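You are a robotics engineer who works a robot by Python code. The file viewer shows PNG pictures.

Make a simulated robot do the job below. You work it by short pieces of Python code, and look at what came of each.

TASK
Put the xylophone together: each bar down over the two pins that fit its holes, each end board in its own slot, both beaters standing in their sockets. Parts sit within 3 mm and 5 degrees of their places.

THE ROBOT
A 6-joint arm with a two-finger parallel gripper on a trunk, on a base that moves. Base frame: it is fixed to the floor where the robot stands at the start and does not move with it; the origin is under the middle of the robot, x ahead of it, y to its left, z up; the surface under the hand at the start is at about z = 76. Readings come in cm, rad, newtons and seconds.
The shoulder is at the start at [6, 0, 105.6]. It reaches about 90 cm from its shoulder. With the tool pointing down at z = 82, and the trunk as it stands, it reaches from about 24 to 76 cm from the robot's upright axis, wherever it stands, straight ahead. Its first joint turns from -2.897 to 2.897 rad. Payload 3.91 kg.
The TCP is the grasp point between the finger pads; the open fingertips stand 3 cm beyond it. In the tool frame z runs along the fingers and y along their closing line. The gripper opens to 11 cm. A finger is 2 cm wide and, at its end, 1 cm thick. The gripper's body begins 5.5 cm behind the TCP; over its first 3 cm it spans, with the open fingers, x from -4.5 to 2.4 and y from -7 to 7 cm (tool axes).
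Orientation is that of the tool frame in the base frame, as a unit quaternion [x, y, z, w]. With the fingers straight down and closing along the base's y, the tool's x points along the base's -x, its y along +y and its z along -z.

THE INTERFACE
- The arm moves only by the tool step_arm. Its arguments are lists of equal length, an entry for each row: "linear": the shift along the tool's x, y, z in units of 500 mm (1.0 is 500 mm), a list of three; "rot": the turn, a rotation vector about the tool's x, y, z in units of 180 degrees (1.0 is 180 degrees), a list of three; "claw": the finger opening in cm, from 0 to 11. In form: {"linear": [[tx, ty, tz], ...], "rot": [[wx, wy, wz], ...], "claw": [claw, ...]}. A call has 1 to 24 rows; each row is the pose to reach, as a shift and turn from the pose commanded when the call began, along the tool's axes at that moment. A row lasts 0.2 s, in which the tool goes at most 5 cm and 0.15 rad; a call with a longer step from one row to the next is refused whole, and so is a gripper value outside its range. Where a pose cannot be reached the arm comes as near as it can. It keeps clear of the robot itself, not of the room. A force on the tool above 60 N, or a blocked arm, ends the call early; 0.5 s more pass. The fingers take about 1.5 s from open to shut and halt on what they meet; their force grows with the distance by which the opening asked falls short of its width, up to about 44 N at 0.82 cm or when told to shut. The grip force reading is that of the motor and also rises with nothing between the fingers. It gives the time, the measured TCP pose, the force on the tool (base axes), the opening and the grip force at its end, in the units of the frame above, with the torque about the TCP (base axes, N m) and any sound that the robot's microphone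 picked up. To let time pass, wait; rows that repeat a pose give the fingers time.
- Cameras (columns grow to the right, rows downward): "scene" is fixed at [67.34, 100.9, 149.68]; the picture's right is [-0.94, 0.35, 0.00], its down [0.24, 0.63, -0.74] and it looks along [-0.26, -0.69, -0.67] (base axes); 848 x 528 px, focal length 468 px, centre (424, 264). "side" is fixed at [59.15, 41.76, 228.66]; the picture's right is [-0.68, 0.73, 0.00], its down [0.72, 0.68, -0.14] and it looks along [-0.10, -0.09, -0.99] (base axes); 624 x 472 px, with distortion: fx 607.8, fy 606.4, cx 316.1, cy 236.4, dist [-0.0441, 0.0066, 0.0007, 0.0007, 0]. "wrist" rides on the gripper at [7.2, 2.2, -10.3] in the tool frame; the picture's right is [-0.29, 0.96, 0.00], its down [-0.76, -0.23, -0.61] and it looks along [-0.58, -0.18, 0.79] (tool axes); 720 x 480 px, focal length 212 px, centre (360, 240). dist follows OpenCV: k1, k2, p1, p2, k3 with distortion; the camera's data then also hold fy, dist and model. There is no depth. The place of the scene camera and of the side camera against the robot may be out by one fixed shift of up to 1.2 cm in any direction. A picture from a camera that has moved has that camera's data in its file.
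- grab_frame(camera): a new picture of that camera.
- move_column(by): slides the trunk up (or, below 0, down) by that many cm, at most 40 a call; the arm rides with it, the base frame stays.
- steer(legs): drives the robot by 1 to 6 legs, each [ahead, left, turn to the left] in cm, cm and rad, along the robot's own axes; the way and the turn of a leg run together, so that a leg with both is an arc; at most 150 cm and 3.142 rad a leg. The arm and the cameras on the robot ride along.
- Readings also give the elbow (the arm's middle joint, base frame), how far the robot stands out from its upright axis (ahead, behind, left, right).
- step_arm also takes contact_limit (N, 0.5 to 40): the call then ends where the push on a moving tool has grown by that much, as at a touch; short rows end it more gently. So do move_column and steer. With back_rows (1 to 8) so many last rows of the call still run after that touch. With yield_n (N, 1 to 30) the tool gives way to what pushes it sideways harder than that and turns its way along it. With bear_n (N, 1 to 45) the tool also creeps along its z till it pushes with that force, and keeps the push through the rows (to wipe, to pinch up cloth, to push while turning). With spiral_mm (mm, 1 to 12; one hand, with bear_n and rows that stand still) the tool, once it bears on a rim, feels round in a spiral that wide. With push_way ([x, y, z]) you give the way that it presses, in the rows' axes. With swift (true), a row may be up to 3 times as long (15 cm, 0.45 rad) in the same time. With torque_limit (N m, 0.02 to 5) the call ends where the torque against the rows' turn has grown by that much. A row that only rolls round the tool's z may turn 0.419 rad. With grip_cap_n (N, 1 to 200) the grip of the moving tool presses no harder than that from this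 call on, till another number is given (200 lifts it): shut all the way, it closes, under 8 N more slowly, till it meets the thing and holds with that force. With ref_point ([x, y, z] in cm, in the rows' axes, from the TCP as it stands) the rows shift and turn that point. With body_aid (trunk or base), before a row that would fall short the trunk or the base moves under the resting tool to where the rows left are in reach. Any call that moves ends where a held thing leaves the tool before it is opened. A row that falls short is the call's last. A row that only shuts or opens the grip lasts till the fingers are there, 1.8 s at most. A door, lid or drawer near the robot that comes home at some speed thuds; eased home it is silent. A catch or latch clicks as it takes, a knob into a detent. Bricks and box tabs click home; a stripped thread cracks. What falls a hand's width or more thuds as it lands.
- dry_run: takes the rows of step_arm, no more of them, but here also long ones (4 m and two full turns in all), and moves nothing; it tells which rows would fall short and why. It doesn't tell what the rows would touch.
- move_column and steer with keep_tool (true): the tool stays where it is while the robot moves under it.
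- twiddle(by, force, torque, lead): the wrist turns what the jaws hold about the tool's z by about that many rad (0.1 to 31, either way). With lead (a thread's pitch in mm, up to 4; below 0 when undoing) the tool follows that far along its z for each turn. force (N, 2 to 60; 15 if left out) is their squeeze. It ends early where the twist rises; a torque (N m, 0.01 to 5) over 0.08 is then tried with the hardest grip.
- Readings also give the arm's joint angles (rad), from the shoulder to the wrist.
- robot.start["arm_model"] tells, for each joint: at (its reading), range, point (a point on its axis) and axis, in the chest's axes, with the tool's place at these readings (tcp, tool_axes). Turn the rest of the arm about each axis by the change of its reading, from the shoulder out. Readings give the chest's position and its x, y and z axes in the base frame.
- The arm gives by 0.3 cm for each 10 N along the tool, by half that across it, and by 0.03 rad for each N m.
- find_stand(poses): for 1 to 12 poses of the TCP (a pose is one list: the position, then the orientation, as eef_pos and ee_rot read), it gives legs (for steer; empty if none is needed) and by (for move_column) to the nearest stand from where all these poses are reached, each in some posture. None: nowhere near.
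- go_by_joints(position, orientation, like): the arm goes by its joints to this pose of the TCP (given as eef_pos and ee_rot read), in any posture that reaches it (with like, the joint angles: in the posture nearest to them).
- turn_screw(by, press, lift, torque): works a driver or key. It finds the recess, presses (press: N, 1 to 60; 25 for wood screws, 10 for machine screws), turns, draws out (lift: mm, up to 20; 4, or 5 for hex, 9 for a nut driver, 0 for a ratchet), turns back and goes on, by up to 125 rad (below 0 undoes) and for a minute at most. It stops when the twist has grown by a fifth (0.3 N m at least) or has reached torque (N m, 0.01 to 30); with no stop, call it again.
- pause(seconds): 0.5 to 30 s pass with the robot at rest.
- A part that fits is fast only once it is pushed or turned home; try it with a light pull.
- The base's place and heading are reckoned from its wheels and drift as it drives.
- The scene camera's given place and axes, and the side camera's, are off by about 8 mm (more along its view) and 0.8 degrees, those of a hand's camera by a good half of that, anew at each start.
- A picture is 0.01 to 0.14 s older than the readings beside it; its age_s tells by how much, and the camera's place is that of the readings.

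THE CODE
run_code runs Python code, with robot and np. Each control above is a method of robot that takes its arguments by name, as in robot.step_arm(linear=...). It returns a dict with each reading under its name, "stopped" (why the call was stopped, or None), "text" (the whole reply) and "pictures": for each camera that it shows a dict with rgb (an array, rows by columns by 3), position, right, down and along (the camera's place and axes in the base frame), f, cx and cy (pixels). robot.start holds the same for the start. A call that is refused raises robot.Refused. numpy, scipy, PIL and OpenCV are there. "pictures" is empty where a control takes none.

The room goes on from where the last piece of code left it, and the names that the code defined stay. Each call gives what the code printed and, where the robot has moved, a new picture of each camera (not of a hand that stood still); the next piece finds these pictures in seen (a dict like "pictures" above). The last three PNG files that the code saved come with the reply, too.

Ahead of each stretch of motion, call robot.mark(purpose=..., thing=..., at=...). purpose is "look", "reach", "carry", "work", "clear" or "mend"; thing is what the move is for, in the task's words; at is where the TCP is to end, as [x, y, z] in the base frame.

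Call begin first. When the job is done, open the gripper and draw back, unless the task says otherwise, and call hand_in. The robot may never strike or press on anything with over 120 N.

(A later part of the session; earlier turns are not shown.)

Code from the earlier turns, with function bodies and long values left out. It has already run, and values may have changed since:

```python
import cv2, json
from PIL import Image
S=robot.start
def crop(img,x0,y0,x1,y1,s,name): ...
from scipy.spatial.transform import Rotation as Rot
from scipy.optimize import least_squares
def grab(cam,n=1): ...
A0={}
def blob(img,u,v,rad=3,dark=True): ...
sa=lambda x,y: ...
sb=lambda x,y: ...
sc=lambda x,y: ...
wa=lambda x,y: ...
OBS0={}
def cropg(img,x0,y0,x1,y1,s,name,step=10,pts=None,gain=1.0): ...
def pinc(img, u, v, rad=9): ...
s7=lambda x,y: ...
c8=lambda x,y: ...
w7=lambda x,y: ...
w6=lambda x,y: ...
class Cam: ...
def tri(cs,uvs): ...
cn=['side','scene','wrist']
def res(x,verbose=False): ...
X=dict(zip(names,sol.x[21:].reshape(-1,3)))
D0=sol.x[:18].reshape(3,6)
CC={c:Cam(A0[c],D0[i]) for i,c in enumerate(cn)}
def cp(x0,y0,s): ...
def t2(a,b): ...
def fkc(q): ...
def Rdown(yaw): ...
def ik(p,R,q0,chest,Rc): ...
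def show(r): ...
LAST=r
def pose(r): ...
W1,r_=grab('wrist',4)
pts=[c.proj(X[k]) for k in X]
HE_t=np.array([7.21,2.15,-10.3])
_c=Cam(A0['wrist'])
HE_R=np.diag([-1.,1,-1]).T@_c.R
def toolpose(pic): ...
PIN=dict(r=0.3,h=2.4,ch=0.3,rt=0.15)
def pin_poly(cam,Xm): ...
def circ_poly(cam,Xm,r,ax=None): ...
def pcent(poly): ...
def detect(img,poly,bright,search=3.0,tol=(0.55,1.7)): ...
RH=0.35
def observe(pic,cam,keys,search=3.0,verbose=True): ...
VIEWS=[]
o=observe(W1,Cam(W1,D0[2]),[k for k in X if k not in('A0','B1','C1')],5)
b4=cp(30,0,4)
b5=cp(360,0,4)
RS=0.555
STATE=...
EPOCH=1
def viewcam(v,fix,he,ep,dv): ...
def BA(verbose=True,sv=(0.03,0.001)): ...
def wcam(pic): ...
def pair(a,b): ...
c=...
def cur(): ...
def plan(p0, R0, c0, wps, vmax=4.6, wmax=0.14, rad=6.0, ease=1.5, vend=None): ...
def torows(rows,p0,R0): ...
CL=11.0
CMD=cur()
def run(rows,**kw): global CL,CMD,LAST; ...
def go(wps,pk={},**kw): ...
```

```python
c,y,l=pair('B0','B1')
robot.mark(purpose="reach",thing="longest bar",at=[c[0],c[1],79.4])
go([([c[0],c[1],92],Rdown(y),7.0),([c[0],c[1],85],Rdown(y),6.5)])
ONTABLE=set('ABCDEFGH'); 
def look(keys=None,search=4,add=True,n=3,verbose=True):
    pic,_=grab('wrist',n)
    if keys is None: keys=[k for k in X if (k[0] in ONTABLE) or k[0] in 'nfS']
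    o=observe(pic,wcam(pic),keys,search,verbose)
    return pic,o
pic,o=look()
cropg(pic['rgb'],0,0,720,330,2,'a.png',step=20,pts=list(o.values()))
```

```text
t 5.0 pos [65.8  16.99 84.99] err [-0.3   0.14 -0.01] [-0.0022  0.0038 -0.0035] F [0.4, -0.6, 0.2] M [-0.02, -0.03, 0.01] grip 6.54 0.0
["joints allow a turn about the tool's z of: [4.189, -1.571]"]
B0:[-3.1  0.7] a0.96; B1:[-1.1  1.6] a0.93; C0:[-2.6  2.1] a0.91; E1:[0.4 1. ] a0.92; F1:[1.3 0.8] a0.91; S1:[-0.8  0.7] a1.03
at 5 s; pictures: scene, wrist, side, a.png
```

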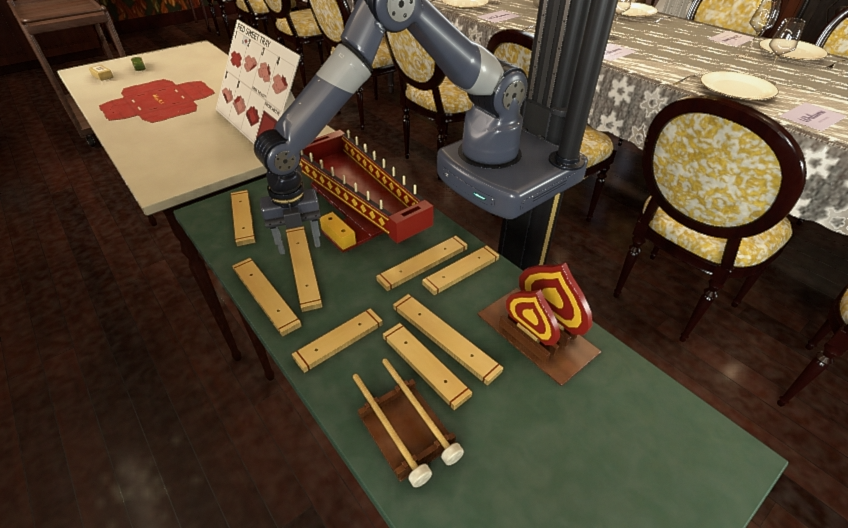

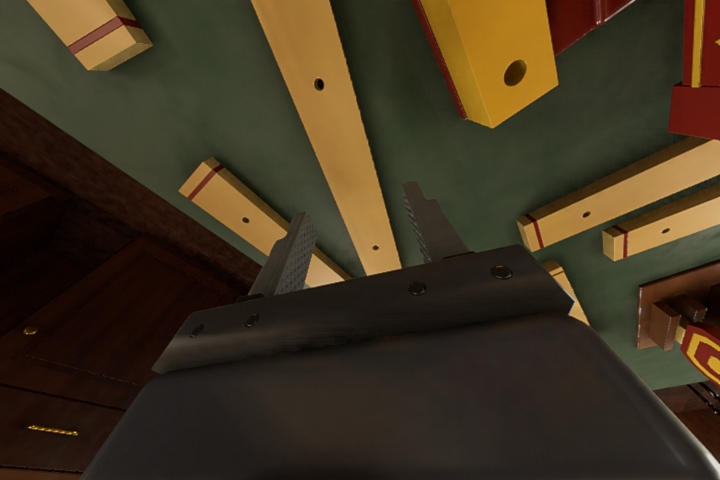

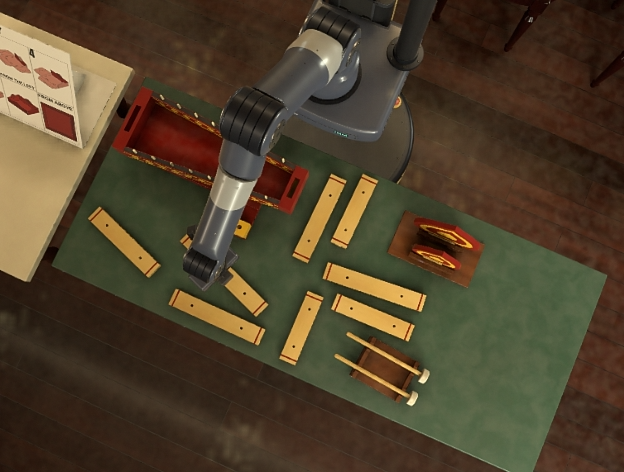

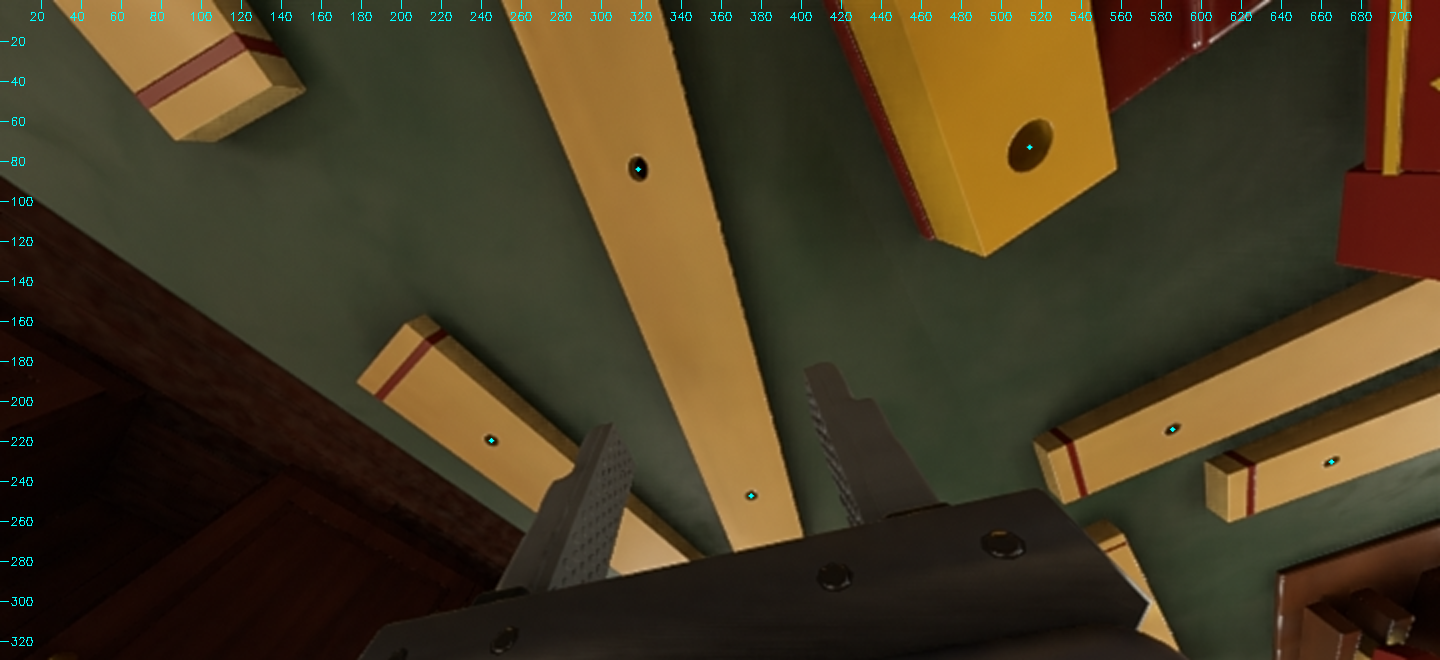

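```python
VIEWS.append(dict(cam='wrist',pic=pic,obs=o,epoch=1)); W2=pic
BA()
print(LAST['text'])
def tproj(pts):
    c=Cam(dict(A0['wrist'],position=HE_t,right=HE_R[:,0],down=HE_R[:,1],along=HE_R[:,2]),STATE['he']); return c.proj(np.array(pts,float))
def tcam(): return Cam(dict(A0['wrist'],position=HE_t,right=HE_R[:,0],down=HE_R[:,1],along=HE_R[:,2]),STATE['he'])
def fpts(w): return [(x,s*(w/2+t),3) for x in(-1,1) for s in(-1,1) for t in (0,1)]
cropg(W2['rgb'],260,160,470,290,7,'a.png',pts=tproj(fpts(6.54)),gain=2)
cropg(W1['rgb'],240,160,500,280,6,'b.png',pts=tproj(fpts(10.98)),gain=2)
c=wcam(W2); zt=STATE['z'][0]
def barpts(b_,w=4.2,th=1.5,k=1/0.552):
    ce,y,l=pair(b_+'0',b_+'1'); ex=np.array([np.cos(y),np.sin(y),0]); ey=np.array([-ex[1],ex[0],0])
    return [ce+sx*l*k/2*ex+sy*w/2*ey-[0,0,dz] for sx in(-1,1) for sy in(-1,1) for dz in(0,th)]
pts=[c.proj(p) for b_ in 'ACEF' for p in barpts(b_)]
Image.fromarray(np.vstack([np.hstack([cropg(W2['rgb'],70,0,170,80,7,None,pts=pts),cropg(W2['rgb'],160,140,260,220,7,None,pts=pts)]),cropg(W2['rgb'],500,190,700,280,7,None,pts=pts)])).save('c.png')
```

```text
0 side 39 rms 0.1 [] 
1 scene 42 rms 0.13 [] 
2 wrist 29 rms 0.13 [] [-0.      0.0024 -0.0033 -0.0003  0.0001  0.0001]
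3 wrist 29 rms 0.11 [] [ 0.0011  0.005  -0.0035  0.0004 -0.0001 -0.0012]
4 wrist 6 rms 0.03 [] [ 0.0016 -0.0058  0.0073 -0.0001 -0.0001  0.0012]
he [ 0.2993  0.1738  0.0558  0.0005 -0.0005  0.0029] sd [0.0676 0.1864 0.2317 0.001  0.0029 0.0037]
z [77.69 86.89 85.33 80.91] [0.3 0.3 0.3 0.3] ep {0: array([-0.2611, -0.0204,  0.0029])}
time: 5.0
eef_pos: [65.98, 16.98, 84.9]
ee_rot: [-0.696, 0.718, 0.001, -0.002]
ft_force: [0.4, -0.6, 0.2]
moment: [-0.02, -0.03, 0.01]
grip_width: 6.54
gripper_force: 0.0
joint angles: [0.082, 0.991, 0.0, 1.222, 0.0, 0.93, -1.286]
elbow: [41.3, 10.69, 128.48]
joints allow a turn about the tool's z of: [4.189, -1.571]
trunk travel left (down, up): [-49.6, 9.4]
robot x, y, heading: [7.64, 1.51, 0.332]
stands out: [65.9, 29.6, 29.6, 29.6]
chest position: [8.13, 1.47, 105.63]
chest axes: [[0.9438, 0.3304, -0.0011], [-0.3304, 0.9438, -0.0004], [0.0009, 0.0007, 1.0]]
at 5 s; pictures: a.png, b.png, c.png
```

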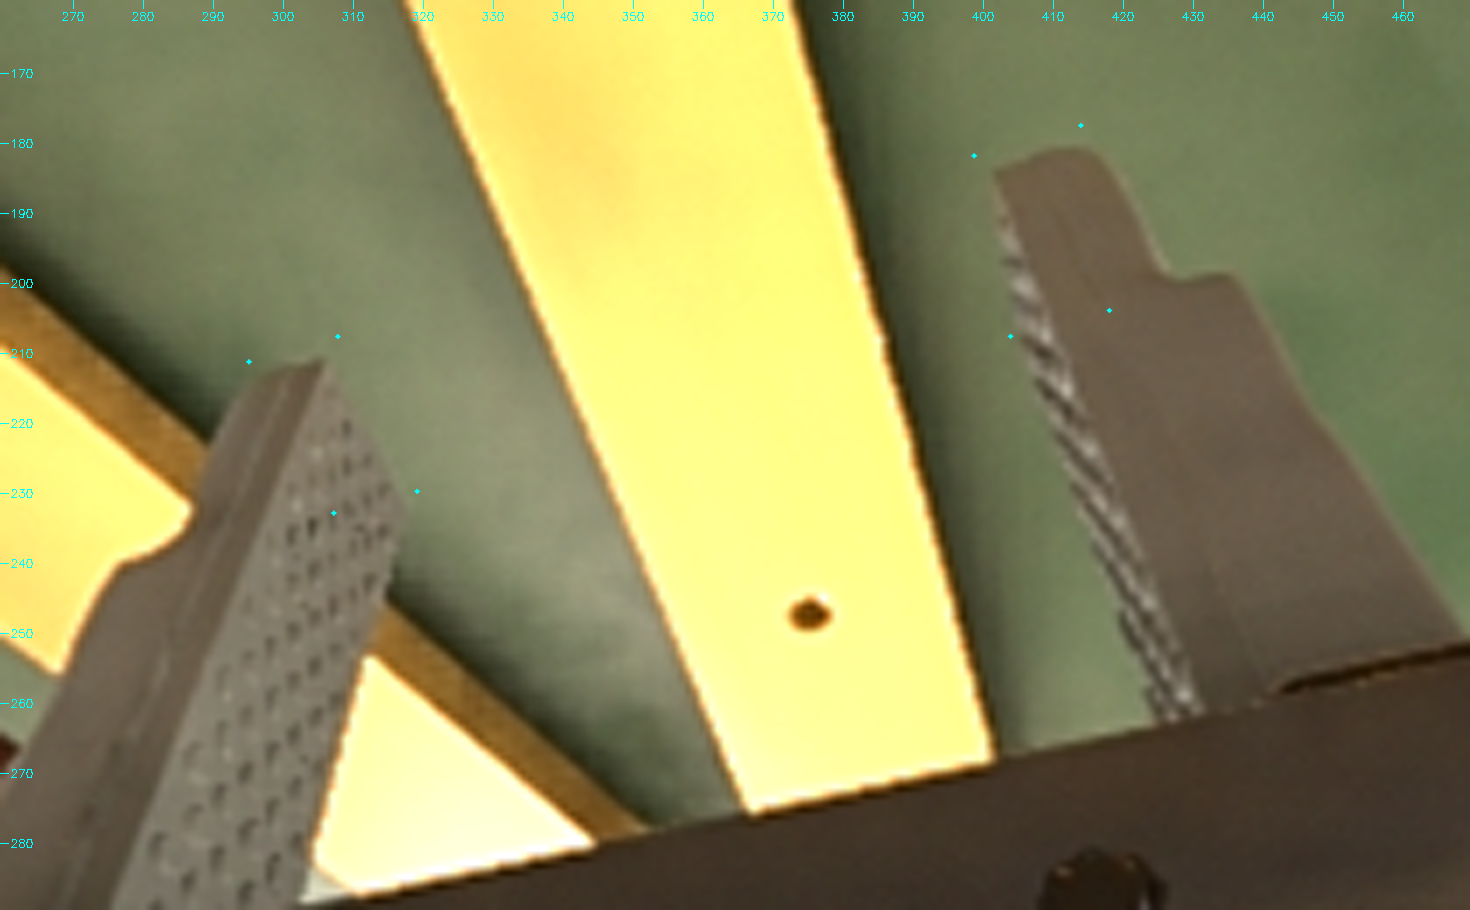

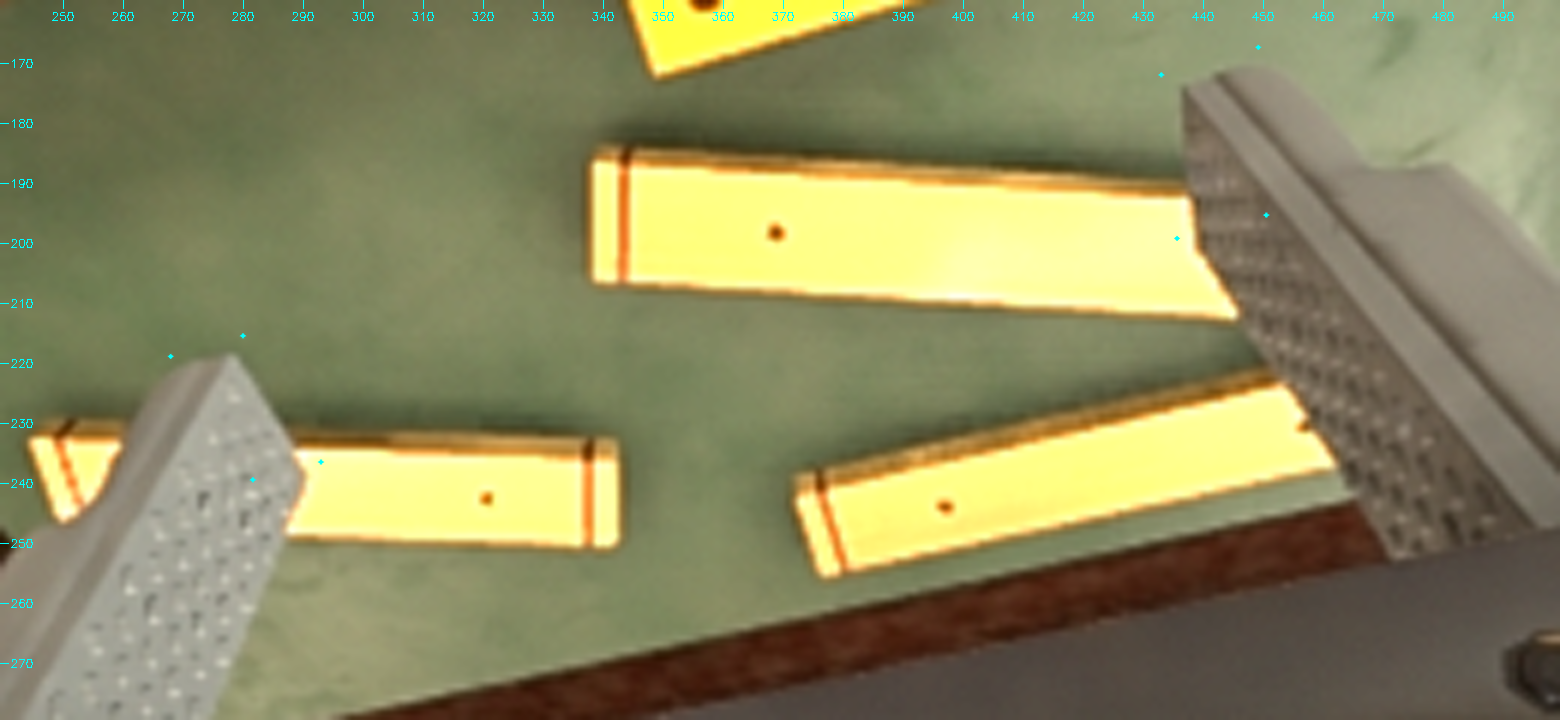

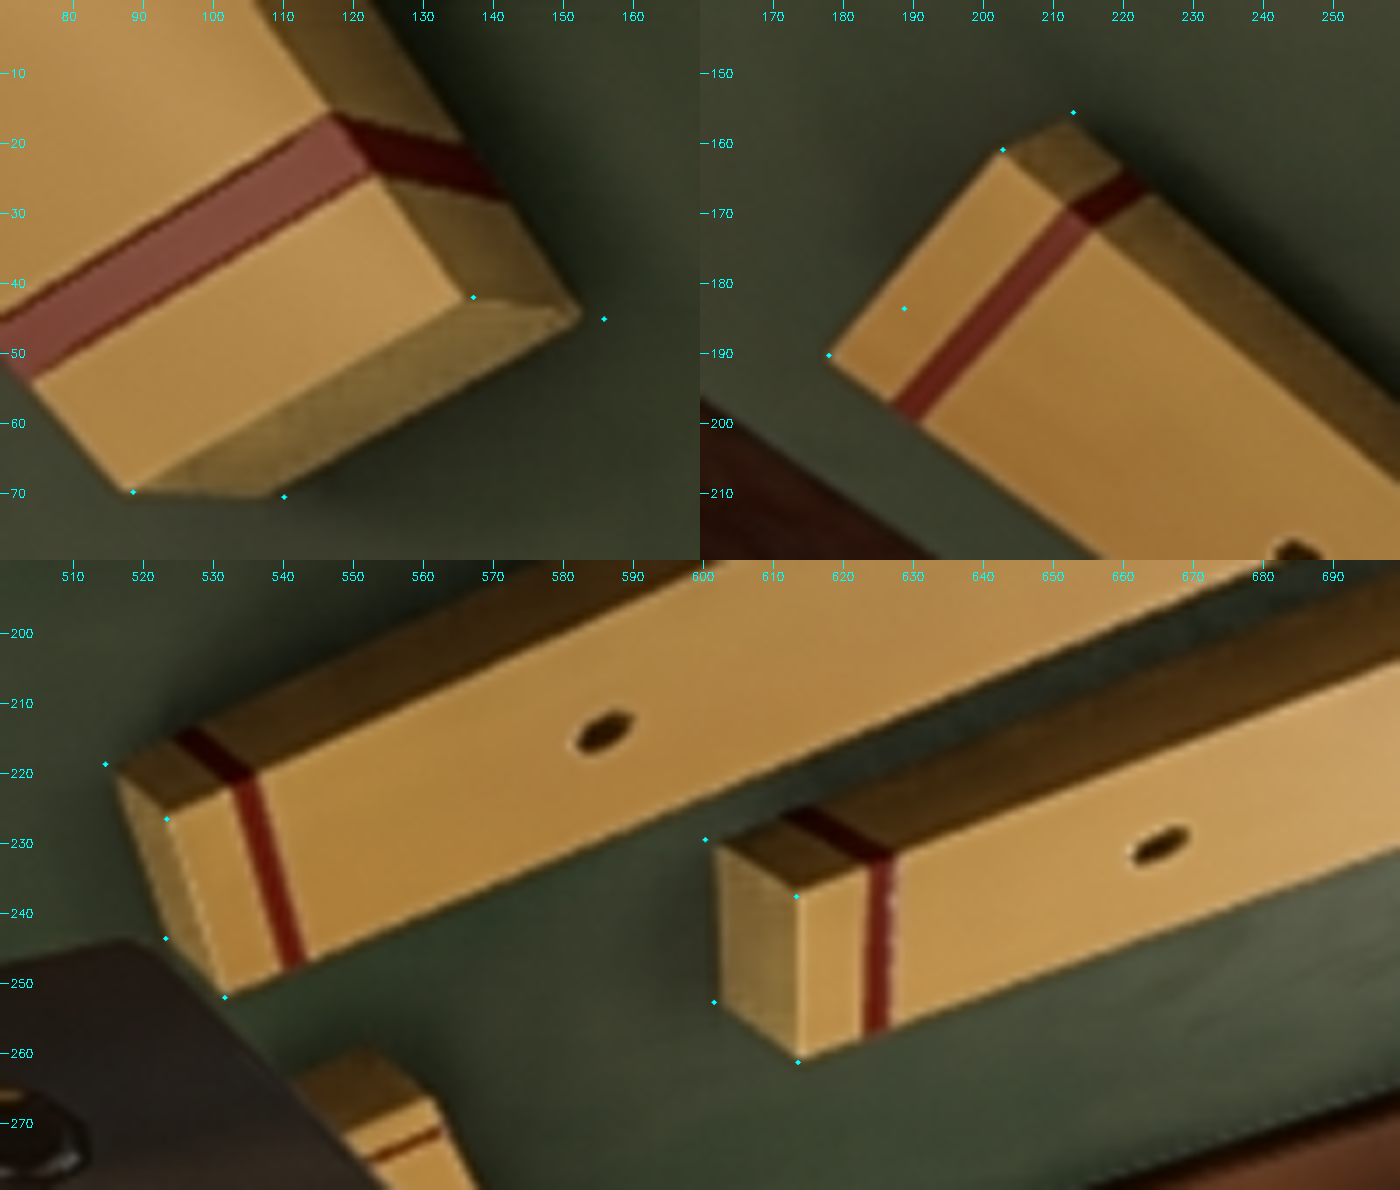

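```python
a=cp(260,160,7); b=cp(240,160,6)
FOBS=[(6.54,1,-1,a(321,357)),(6.54,-1,-1,a(410,510)),(6.54,1,1,a(993,172)),(10.98,1,-1,b(233,354)),(10.98,-1,-1,b(305,478)),(10.98,1,1,b(1182,88)),(10.98,-1,1,b(1197,250))]
_TP=dict(A0['wrist'],position=HE_t,right=HE_R[:,0],down=HE_R[:,1],along=HE_R[:,2])
STATE['fg']=np.array([0.35,3.0,1.0])
def BA(verbose=True,sv=(0.03,0.001)):
    keys=sorted({k for v in VIEWS for k in v['obs']}); ki={k:i for i,k in enumerate(keys)}
    eps=sorted({v['epoch'] for v in VIEWS if v['cam']=='wrist'}-{EPOCH}); wv=[i for i,v in enumerate(VIEWS) if v['cam']=='wrist']
    x0=np.concatenate([STATE['fix']['side'],STATE['fix']['scene'],STATE['he'],STATE['z'],STATE['fg']]+[STATE['ep'].get(e,np.zeros(3)) for e in eps]+[VIEWS[i].get('dv',np.zeros(6)) for i in wv]+[X[k] for k in keys])
    grp=np.array([0 if k[0] in 'ABCDEFGH' else 1 if k[0] in 'nf' else 2 if k[0] in 'LM' else 3 if k[0]=='S' else -1 for k in keys])
    idx=[(np.array([ki[k] for k in v['obs']]),np.array(list(v['obs'].values())),np.array([0.4 if k[0] in 'LM' else 0.25 if k[0] in 'nf' else 0.12 if k[0] in 'ABCDEFGHS' else 0.4 for k in v['obs']])) for v in VIEWS]
    FO=np.array([f_[:3] for f_ in FOBS],float); FU=np.array([f_[3] for f_ in FOBS])
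    def unpack(x):
        fix={'side':x[:6],'scene':x[6:12]}; he=x[12:18]; z=x[18:22]; fg=x[22:25]; n=25
        ep={e:x[n+3*j:n+3*j+3] for j,e in enumerate(eps)}; n+=3*len(eps)
        dv={i:x[n+6*j:n+6*j+6] for j,i in enumerate(wv)}; n+=6*len(wv)
        return fix,he,z,fg,ep,dv,x[n:].reshape(-1,3)
    def f(x,rep=False):
        fix,he,z,fg,ep,dv,P=unpack(x); r=[]
        for i,v in enumerate(VIEWS):
            c=viewcam(v,fix,he,ep,dv.get(i)); e=c.proj(P[idx[i][0]])-idx[i][1]; r.append((e/idx[i][2][:,None]).ravel())
            if rep and i>=len(VIEWS)-verbose:
                print(i,v['cam'],len(e),'rms',np.sqrt((e**2).mean()).round(2),[ (k,ee.round(1).tolist()) for k,ee in zip(v['obs'],e) if np.abs(ee).max()>0.7], dv[i].round(4) if i in dv else '')
        e=Cam(_TP,he).proj(np.stack([FO[:,1]*fg[2],FO[:,2]*(FO[:,0]+fg[0])/2,0*FO[:,0]+fg[1]],1))-FU; r.append(e.ravel()/0.4)
        if rep: print('finger rms',np.sqrt((e**2).mean()).round(2),fg.round(3))
        r.append((fg-[0.35,3,1])/[0.2,0.12,0.06])
        r.append(((P[:,2]-z[grp])/0.01)[grp>=0])
        for c in fix: r+= [fix[c][:3]/1.0,fix[c][3:]/0.012]
        r+=[he[:3]/0.3,he[3:]/0.006]
        for e in ep: r.append(ep[e]/[2,2,.03])
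        for i in dv: r+=[dv[i][:3]/sv[0],dv[i][3:]/sv[1]]
        return np.concatenate(r)
    s=least_squares(f,x0,loss='soft_l1',f_scale=2.0,x_scale='jac',max_nfev=25)
    fix,he,z,fg,ep,dv,P=unpack(s.x)
    STATE.update(fix=fix,he=he,z=z,ep=ep,fg=fg)
    for i in dv: VIEWS[i]['dv']=dv[i]
    for k in keys: X[k]=P[ki[k]].copy()
    if verbose:
        f(s.x,True); cov=np.linalg.pinv(s.jac.T@s.jac); sd=np.sqrt(np.diag(cov))
        print('he',he.round(4),'sd',sd[12:18].round(4)); print('z',z.round(2),sd[18:22].round(2),'ep',{e:v.round(4).tolist() for e,v in ep.items()})
    for c in fix: CC[c]=Cam(A0[c],fix[c])
BA(5)
print(pair('B0','B1'),cur())
```

```text
0 side 39 rms 0.1 [] 
1 scene 42 rms 0.13 [] 
2 wrist 29 rms 0.13 [] [-0.      0.0042 -0.0056 -0.0003  0.0002  0.0002]
3 wrist 29 rms 0.11 [] [-0.003   0.0146 -0.0019  0.0002 -0.0001 -0.0011]
4 wrist 6 rms 0.03 [] [ 0.0108 -0.0094  0.0136 -0.     -0.      0.0013]
finger rms 0.34 [0.19  2.95  0.977]
he [ 2.635e-01 -1.790e-02  2.897e-01  5.000e-04  2.000e-04  1.900e-03] sd [0.0242 0.0722 0.1209 0.0009 0.0015 0.0017]
z [77.37 86.57 85.   80.59] [0.14 0.14 0.14 0.14] ep {0: [-0.2257, -0.0441, 0.0027]}
(array([66.0684112 , 16.98329229, 77.36645953]), np.float64(1.5468196636083704), np.float64(14.89356603752484)) (array([65.80342242, 16.99031343, 84.98529928]), array([[-0.02968107, -0.99955202, -0.00384611],
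       [-0.99955674,  0.02968968, -0.0021998 ],
       [ 0.002313  ,  0.00377911, -0.99999018]]))
at 5 s; pictures: none, as the robot has not moved
```

```python
def sync():
    global CMD
    CMD=cur()
def grasp_bar(b_,ov=0.85):
    c,y,l=pair(b_+'0',b_+'1'); sync()
    if np.cos(y-np.arctan2(-CMD[1][1,0],-CMD[1][0,0]))<0: y+=np.pi
    z=c[2]-ov+STATE['fg'][1]; R=Rdown(y)
    rows=plan(*CMD,CL,[([c[0],c[1],z+2.5],R,5.8),([c[0],c[1],z],R,5.4)],vmax=2.5,rad=1)
    rows+=[(rows[-1][0],R,5.2),(rows[-1][0],R,3.0)]
    return run(rows)
r=grasp_bar('B')
pic,o=look(['B0','B1','S1','S0','C0','E1','F1','A1'])
cropg(pic['rgb'],180,0,560,300,4,'a.png',step=20,pts=list(o.values()))
```

```text
t 7.0 pos [66.14 16.83 79.56] err [ 0.07 -0.15  0.1 ] [ 0.     -0.0006  0.0016] F [0.5, 0.6, 0.7] M [-0.15, 0.04, -0.06] grip 4.12 44.3
['mean force: [-0.1, 0.23, 0.42]', "joints allow a turn about the tool's z of: [4.189, -1.571]"]
S1:[-1.8  2.4] a0.95; C0:[0.8 0.2] a0.88; E1:[-0.9  0.1] a0.86
at 7 s; pictures: scene, wrist, side, a.png
```

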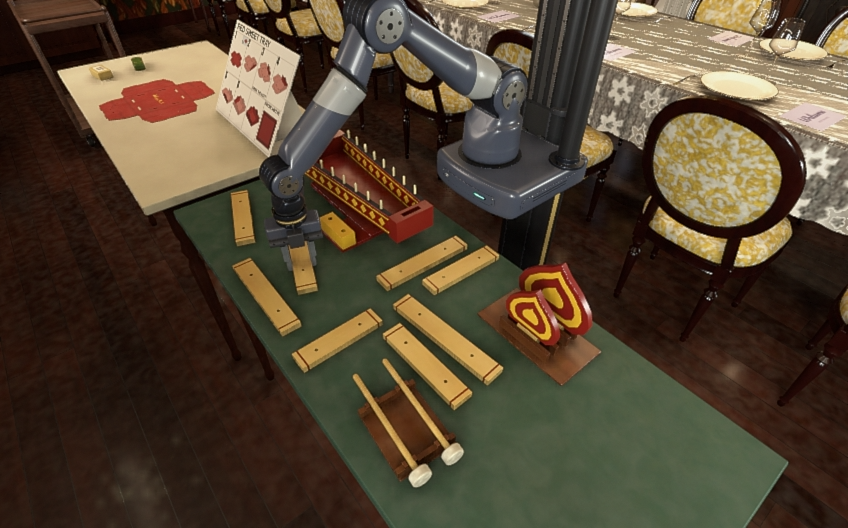

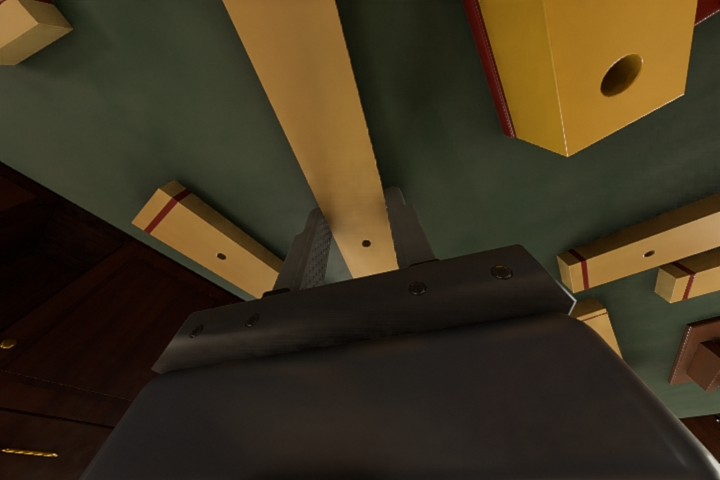

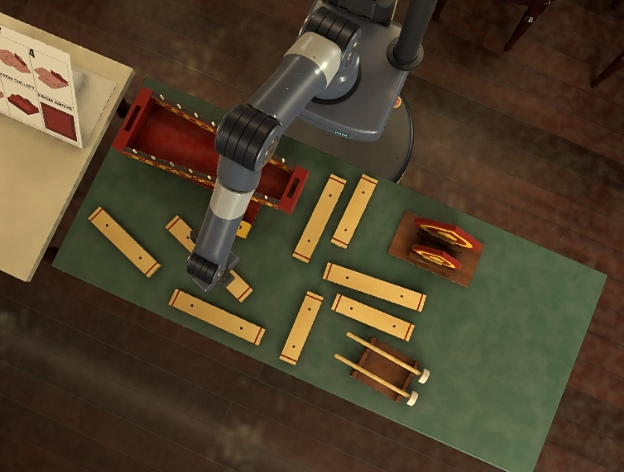

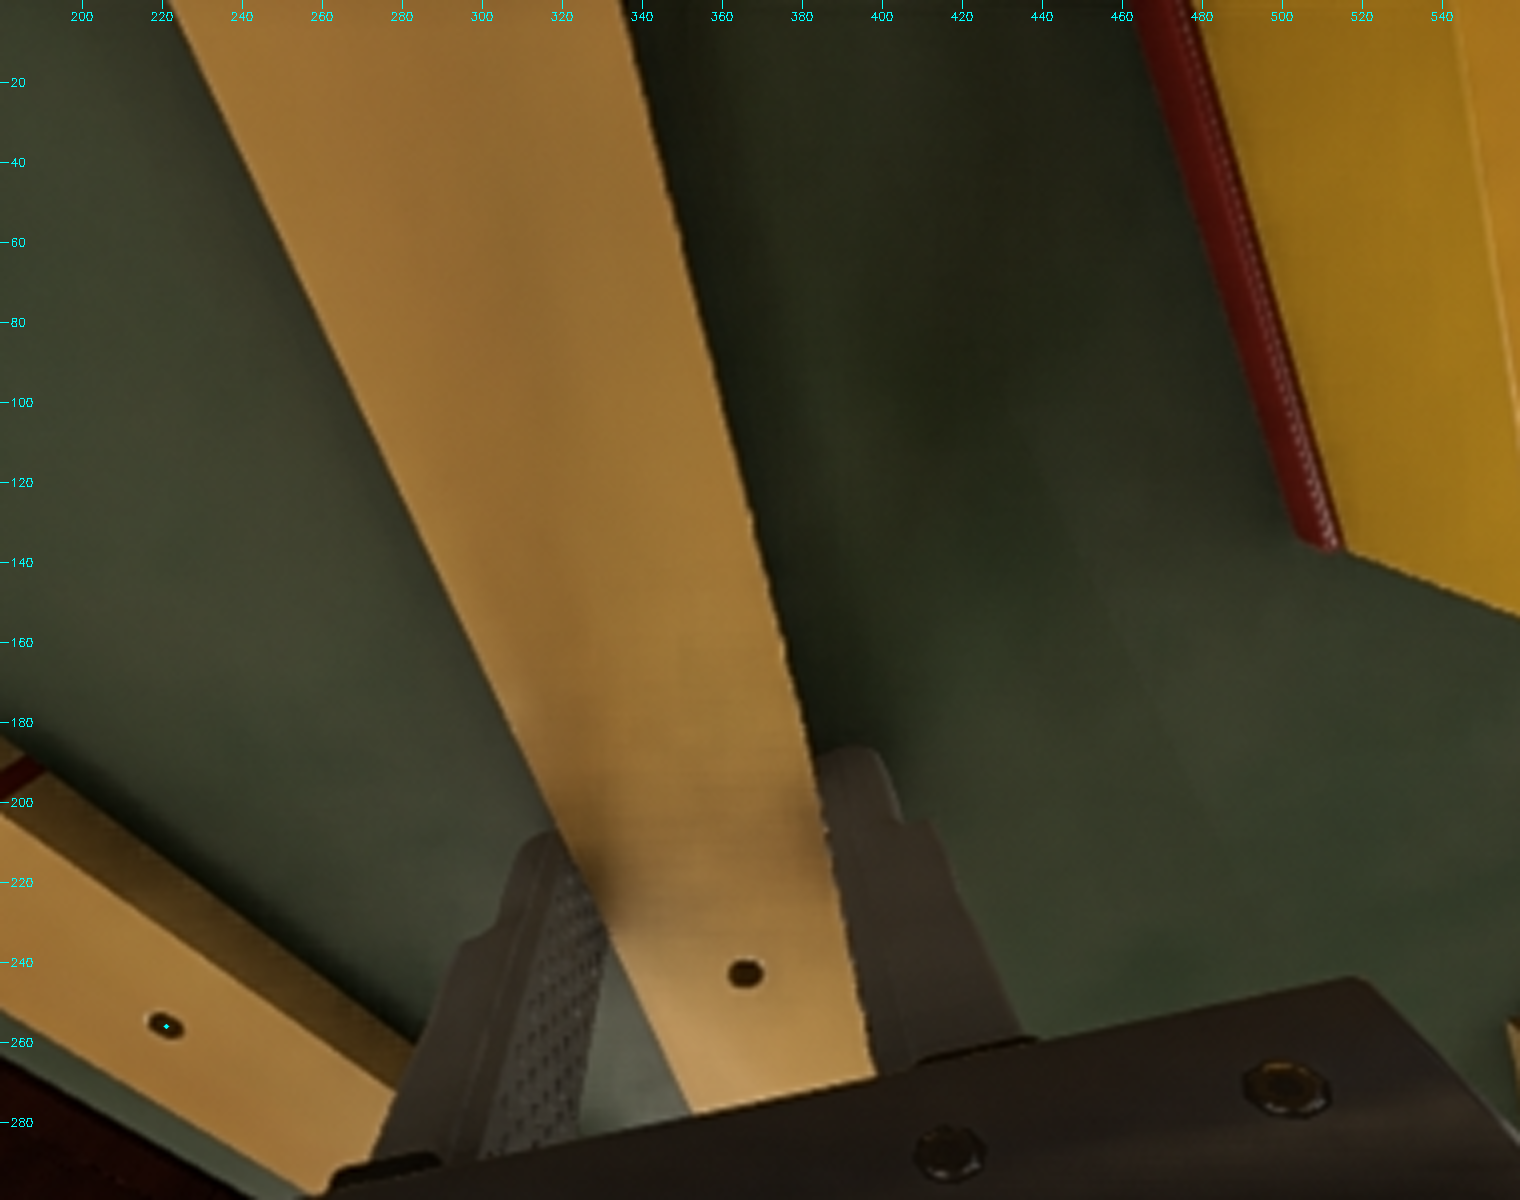

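```python
W3=pic
N={c:grab(c,3)[0] for c in ('side','scene')}
for c in N:
    print(c); observe(N[c],CC[c],[k for k in X if k[0] in 'ACDEFGHS'],3)
cw=wcam(W3); hb=blob(W3['f32'],365.8,243,6); print('hole',hb,cw.onz(hb,STATE['z'][0]).round(2), 'was',X['B1'].round(2))
print(LAST['text'])
c1=cropg(N['side']['rgb'],150,200,290,330,5,None); c2=cropg(A0['side']['rgb'],150,200,290,330,5,None)
Image.fromarray(np.hstack([c2,c1])).save('a.png')
c1=cropg(N['scene']['rgb'],250,190,360,320,6,None); c2=cropg(A0['scene']['rgb'],250,190,360,320,6,None)
Image.fromarray(np.hstack([c2,c1])).save('b.png')
```

```text
side
A0:[-0.  0.] a1.16; A1:[-0.   0.1] a1.22; C0:[-0. -0.] a1.15; C1:[ 0. -0.] a1.07; D0:[ 0.  -0.1] a1.10; D1:[ 0.1 -0. ] a1.02; E0:[-0. -0.] a1.11; E1:[0.  0.1] a1.05; F0:[0. 0.] a1.11; F1:[0.  0.2] a1.04; G0:[ 0. -0.] a1.10; G1:[-0.   0.1] a1.04; H0:[-0.1 -0. ] a1.10; H1:[ 0. -0.] a1.03
scene
A0:[0.1 0. ] a1.47; A1:[ 0. -0.] a1.34; C0:[0.1 0. ] a1.12; C1:[-0.  0.] a0.99; D0:[-0.  0.] a1.07; D1:[0. 0.] a1.01; E0:[0.1 0. ] a1.16; E1:[-0.1 -0.1] a1.16; F0:[-0.1  0. ] a1.04; F1:[-0. -0.] a1.17; G0:[-0.1  0.1] a1.06; G1:[ 0. -0.] a1.02; H0:[-0.1 -0. ] a1.01; H1:[ 0. -0.] a0.96; S0:[0. 0.] a1.09; S1:[-0.1  0. ] a1.03
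hole (np.float64(365.93383768913344), np.float64(243.03892709766163)) [66.2  19.27 77.37] was [66.25 24.43 77.37]
time: 7.0
eef_pos: [66.27, 16.8, 79.48]
ee_rot: [-0.7, 0.714, 0.0, 0.0]
ft_force: [0.5, 0.6, 0.7]
mean force: [-0.1, 0.23, 0.42]
moment: [-0.15, 0.04, -0.06]
grip_width: 4.12
gripper_force: 44.3
joint angles: [0.087, 1.101, 0.0, 1.201, 0.0, 0.838, -1.302]
elbow: [43.75, 11.29, 124.7]
joints allow a turn about the tool's z of: [4.189, -1.571]
trunk travel left (down, up): [-49.6, 9.4]
robot x, y, heading: [7.64, 1.51, 0.332]
stands out: [66.1, 29.6, 29.6, 29.6]
chest position: [8.14, 1.47, 105.63]
chest axes: [[0.9438, 0.3304, -0.0012], [-0.3304, 0.9438, -0.0003], [0.001, 0.0007, 1.0]]
at 7 s; pictures: a.png, b.png
```

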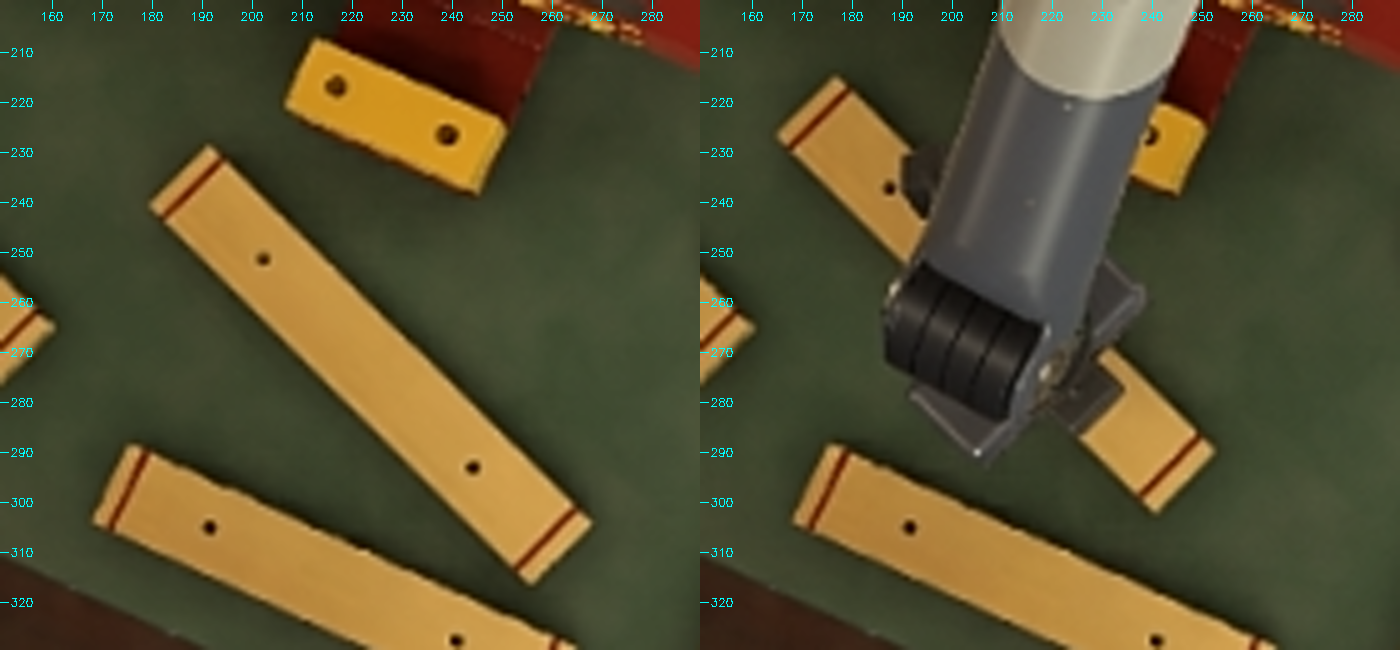

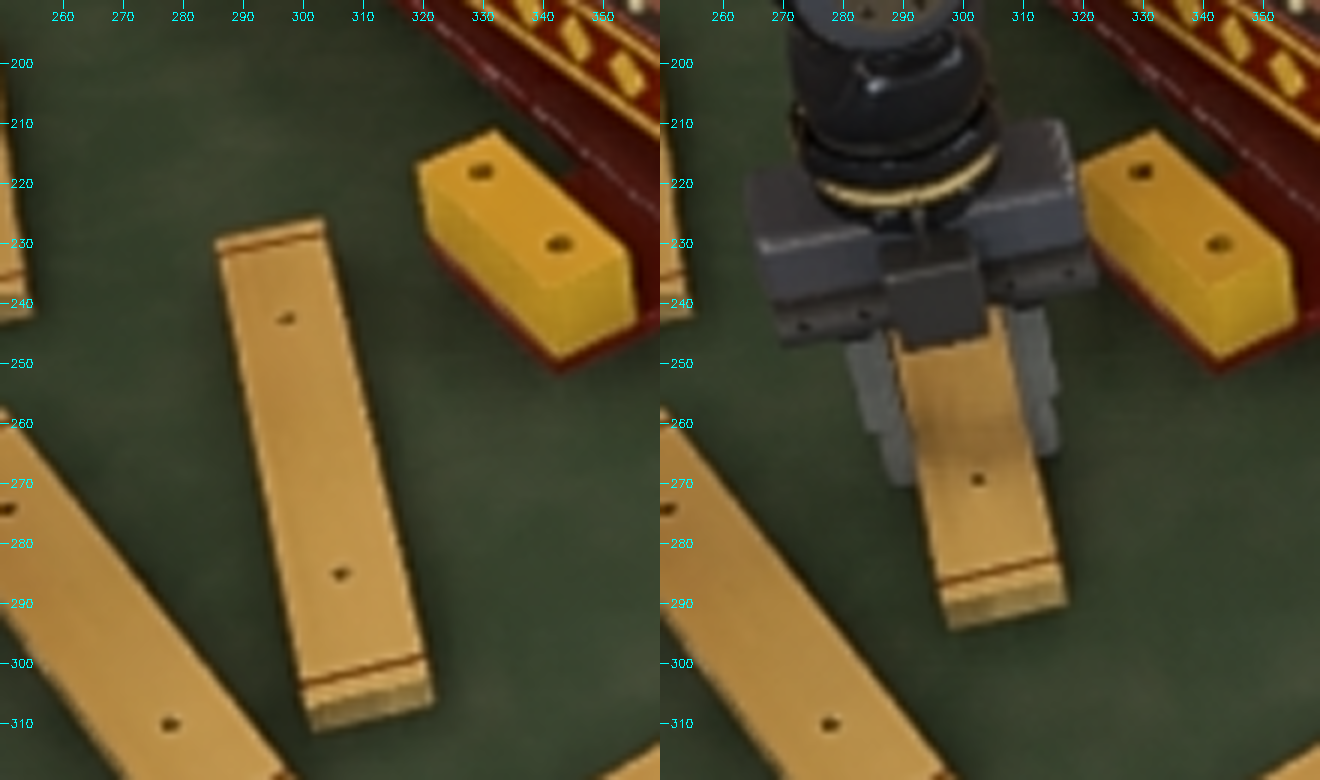

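```python
VIEWS.append(dict(cam='wrist',pic=W3,obs=observe(W3,wcam(W3),['S1','C0','E1','F1'],5),epoch=1))
_plan0=plan
def plan(p0,R0,c0,wps,**k):
    rows=_plan0(p0,R0,c0,wps,**k); out=[]; last=c0; fin=rows[-1][2]
    for p,R,c in rows:
        if abs(c-last)>=0.35: last=c if abs(fin-c)>=0.35 else fin
        out.append((p,R,last))
    return out
c,y,l=pair('B0','B1'); h1=cw.onz(hb,STATE['z'][0]); ex=np.array([np.cos(y),np.sin(y),0]); cB=h1-ex*l/2; print(cB)
sync(); R=Rdown(y); z=79.45
robot.mark(purpose="mend",thing="longest bar",at=[cB[0],cB[1],z])
rows=[(CMD[0],CMD[1],5.4)]+plan(CMD[0],CMD[1],5.4,[([cB[0],cB[1],z],R,5.4)],vmax=2.0)
rows+=[(rows[-1][0],R,3.2)]
r=run(rows)
pic,o=look(['S1','S0','C0','A1','E1','F1'])
cropg(pic['rgb'],180,0,560,300,4,'a.png',step=20,pts=list(o.values()))
```

```text
S1:[-1.8  2.4] a0.95; C0:[0.8 0.2] a0.88; E1:[-0.9  0.1] a0.86
[66.0176475  11.82440468 77.36681291]
t 9.6 pos [66.16 11.81 79.55] err [ 0.14 -0.01  0.1 ] [-0.0003  0.0032  0.0029] F [0.0, 0.5, 1.5] M [-0.2, 0.04, 0.01] grip 4.12 39.8
["joints allow a turn about the tool's z of: [4.363, -1.571]"]
S1:[-0.  0.] a1.00; S0:[-0.7 -0.3] a1.00; E1:[0.4 0.5] a0.90; F1:[0.6 0.7] a0.92
at 10 s; pictures: scene, wrist, side, a.png
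```

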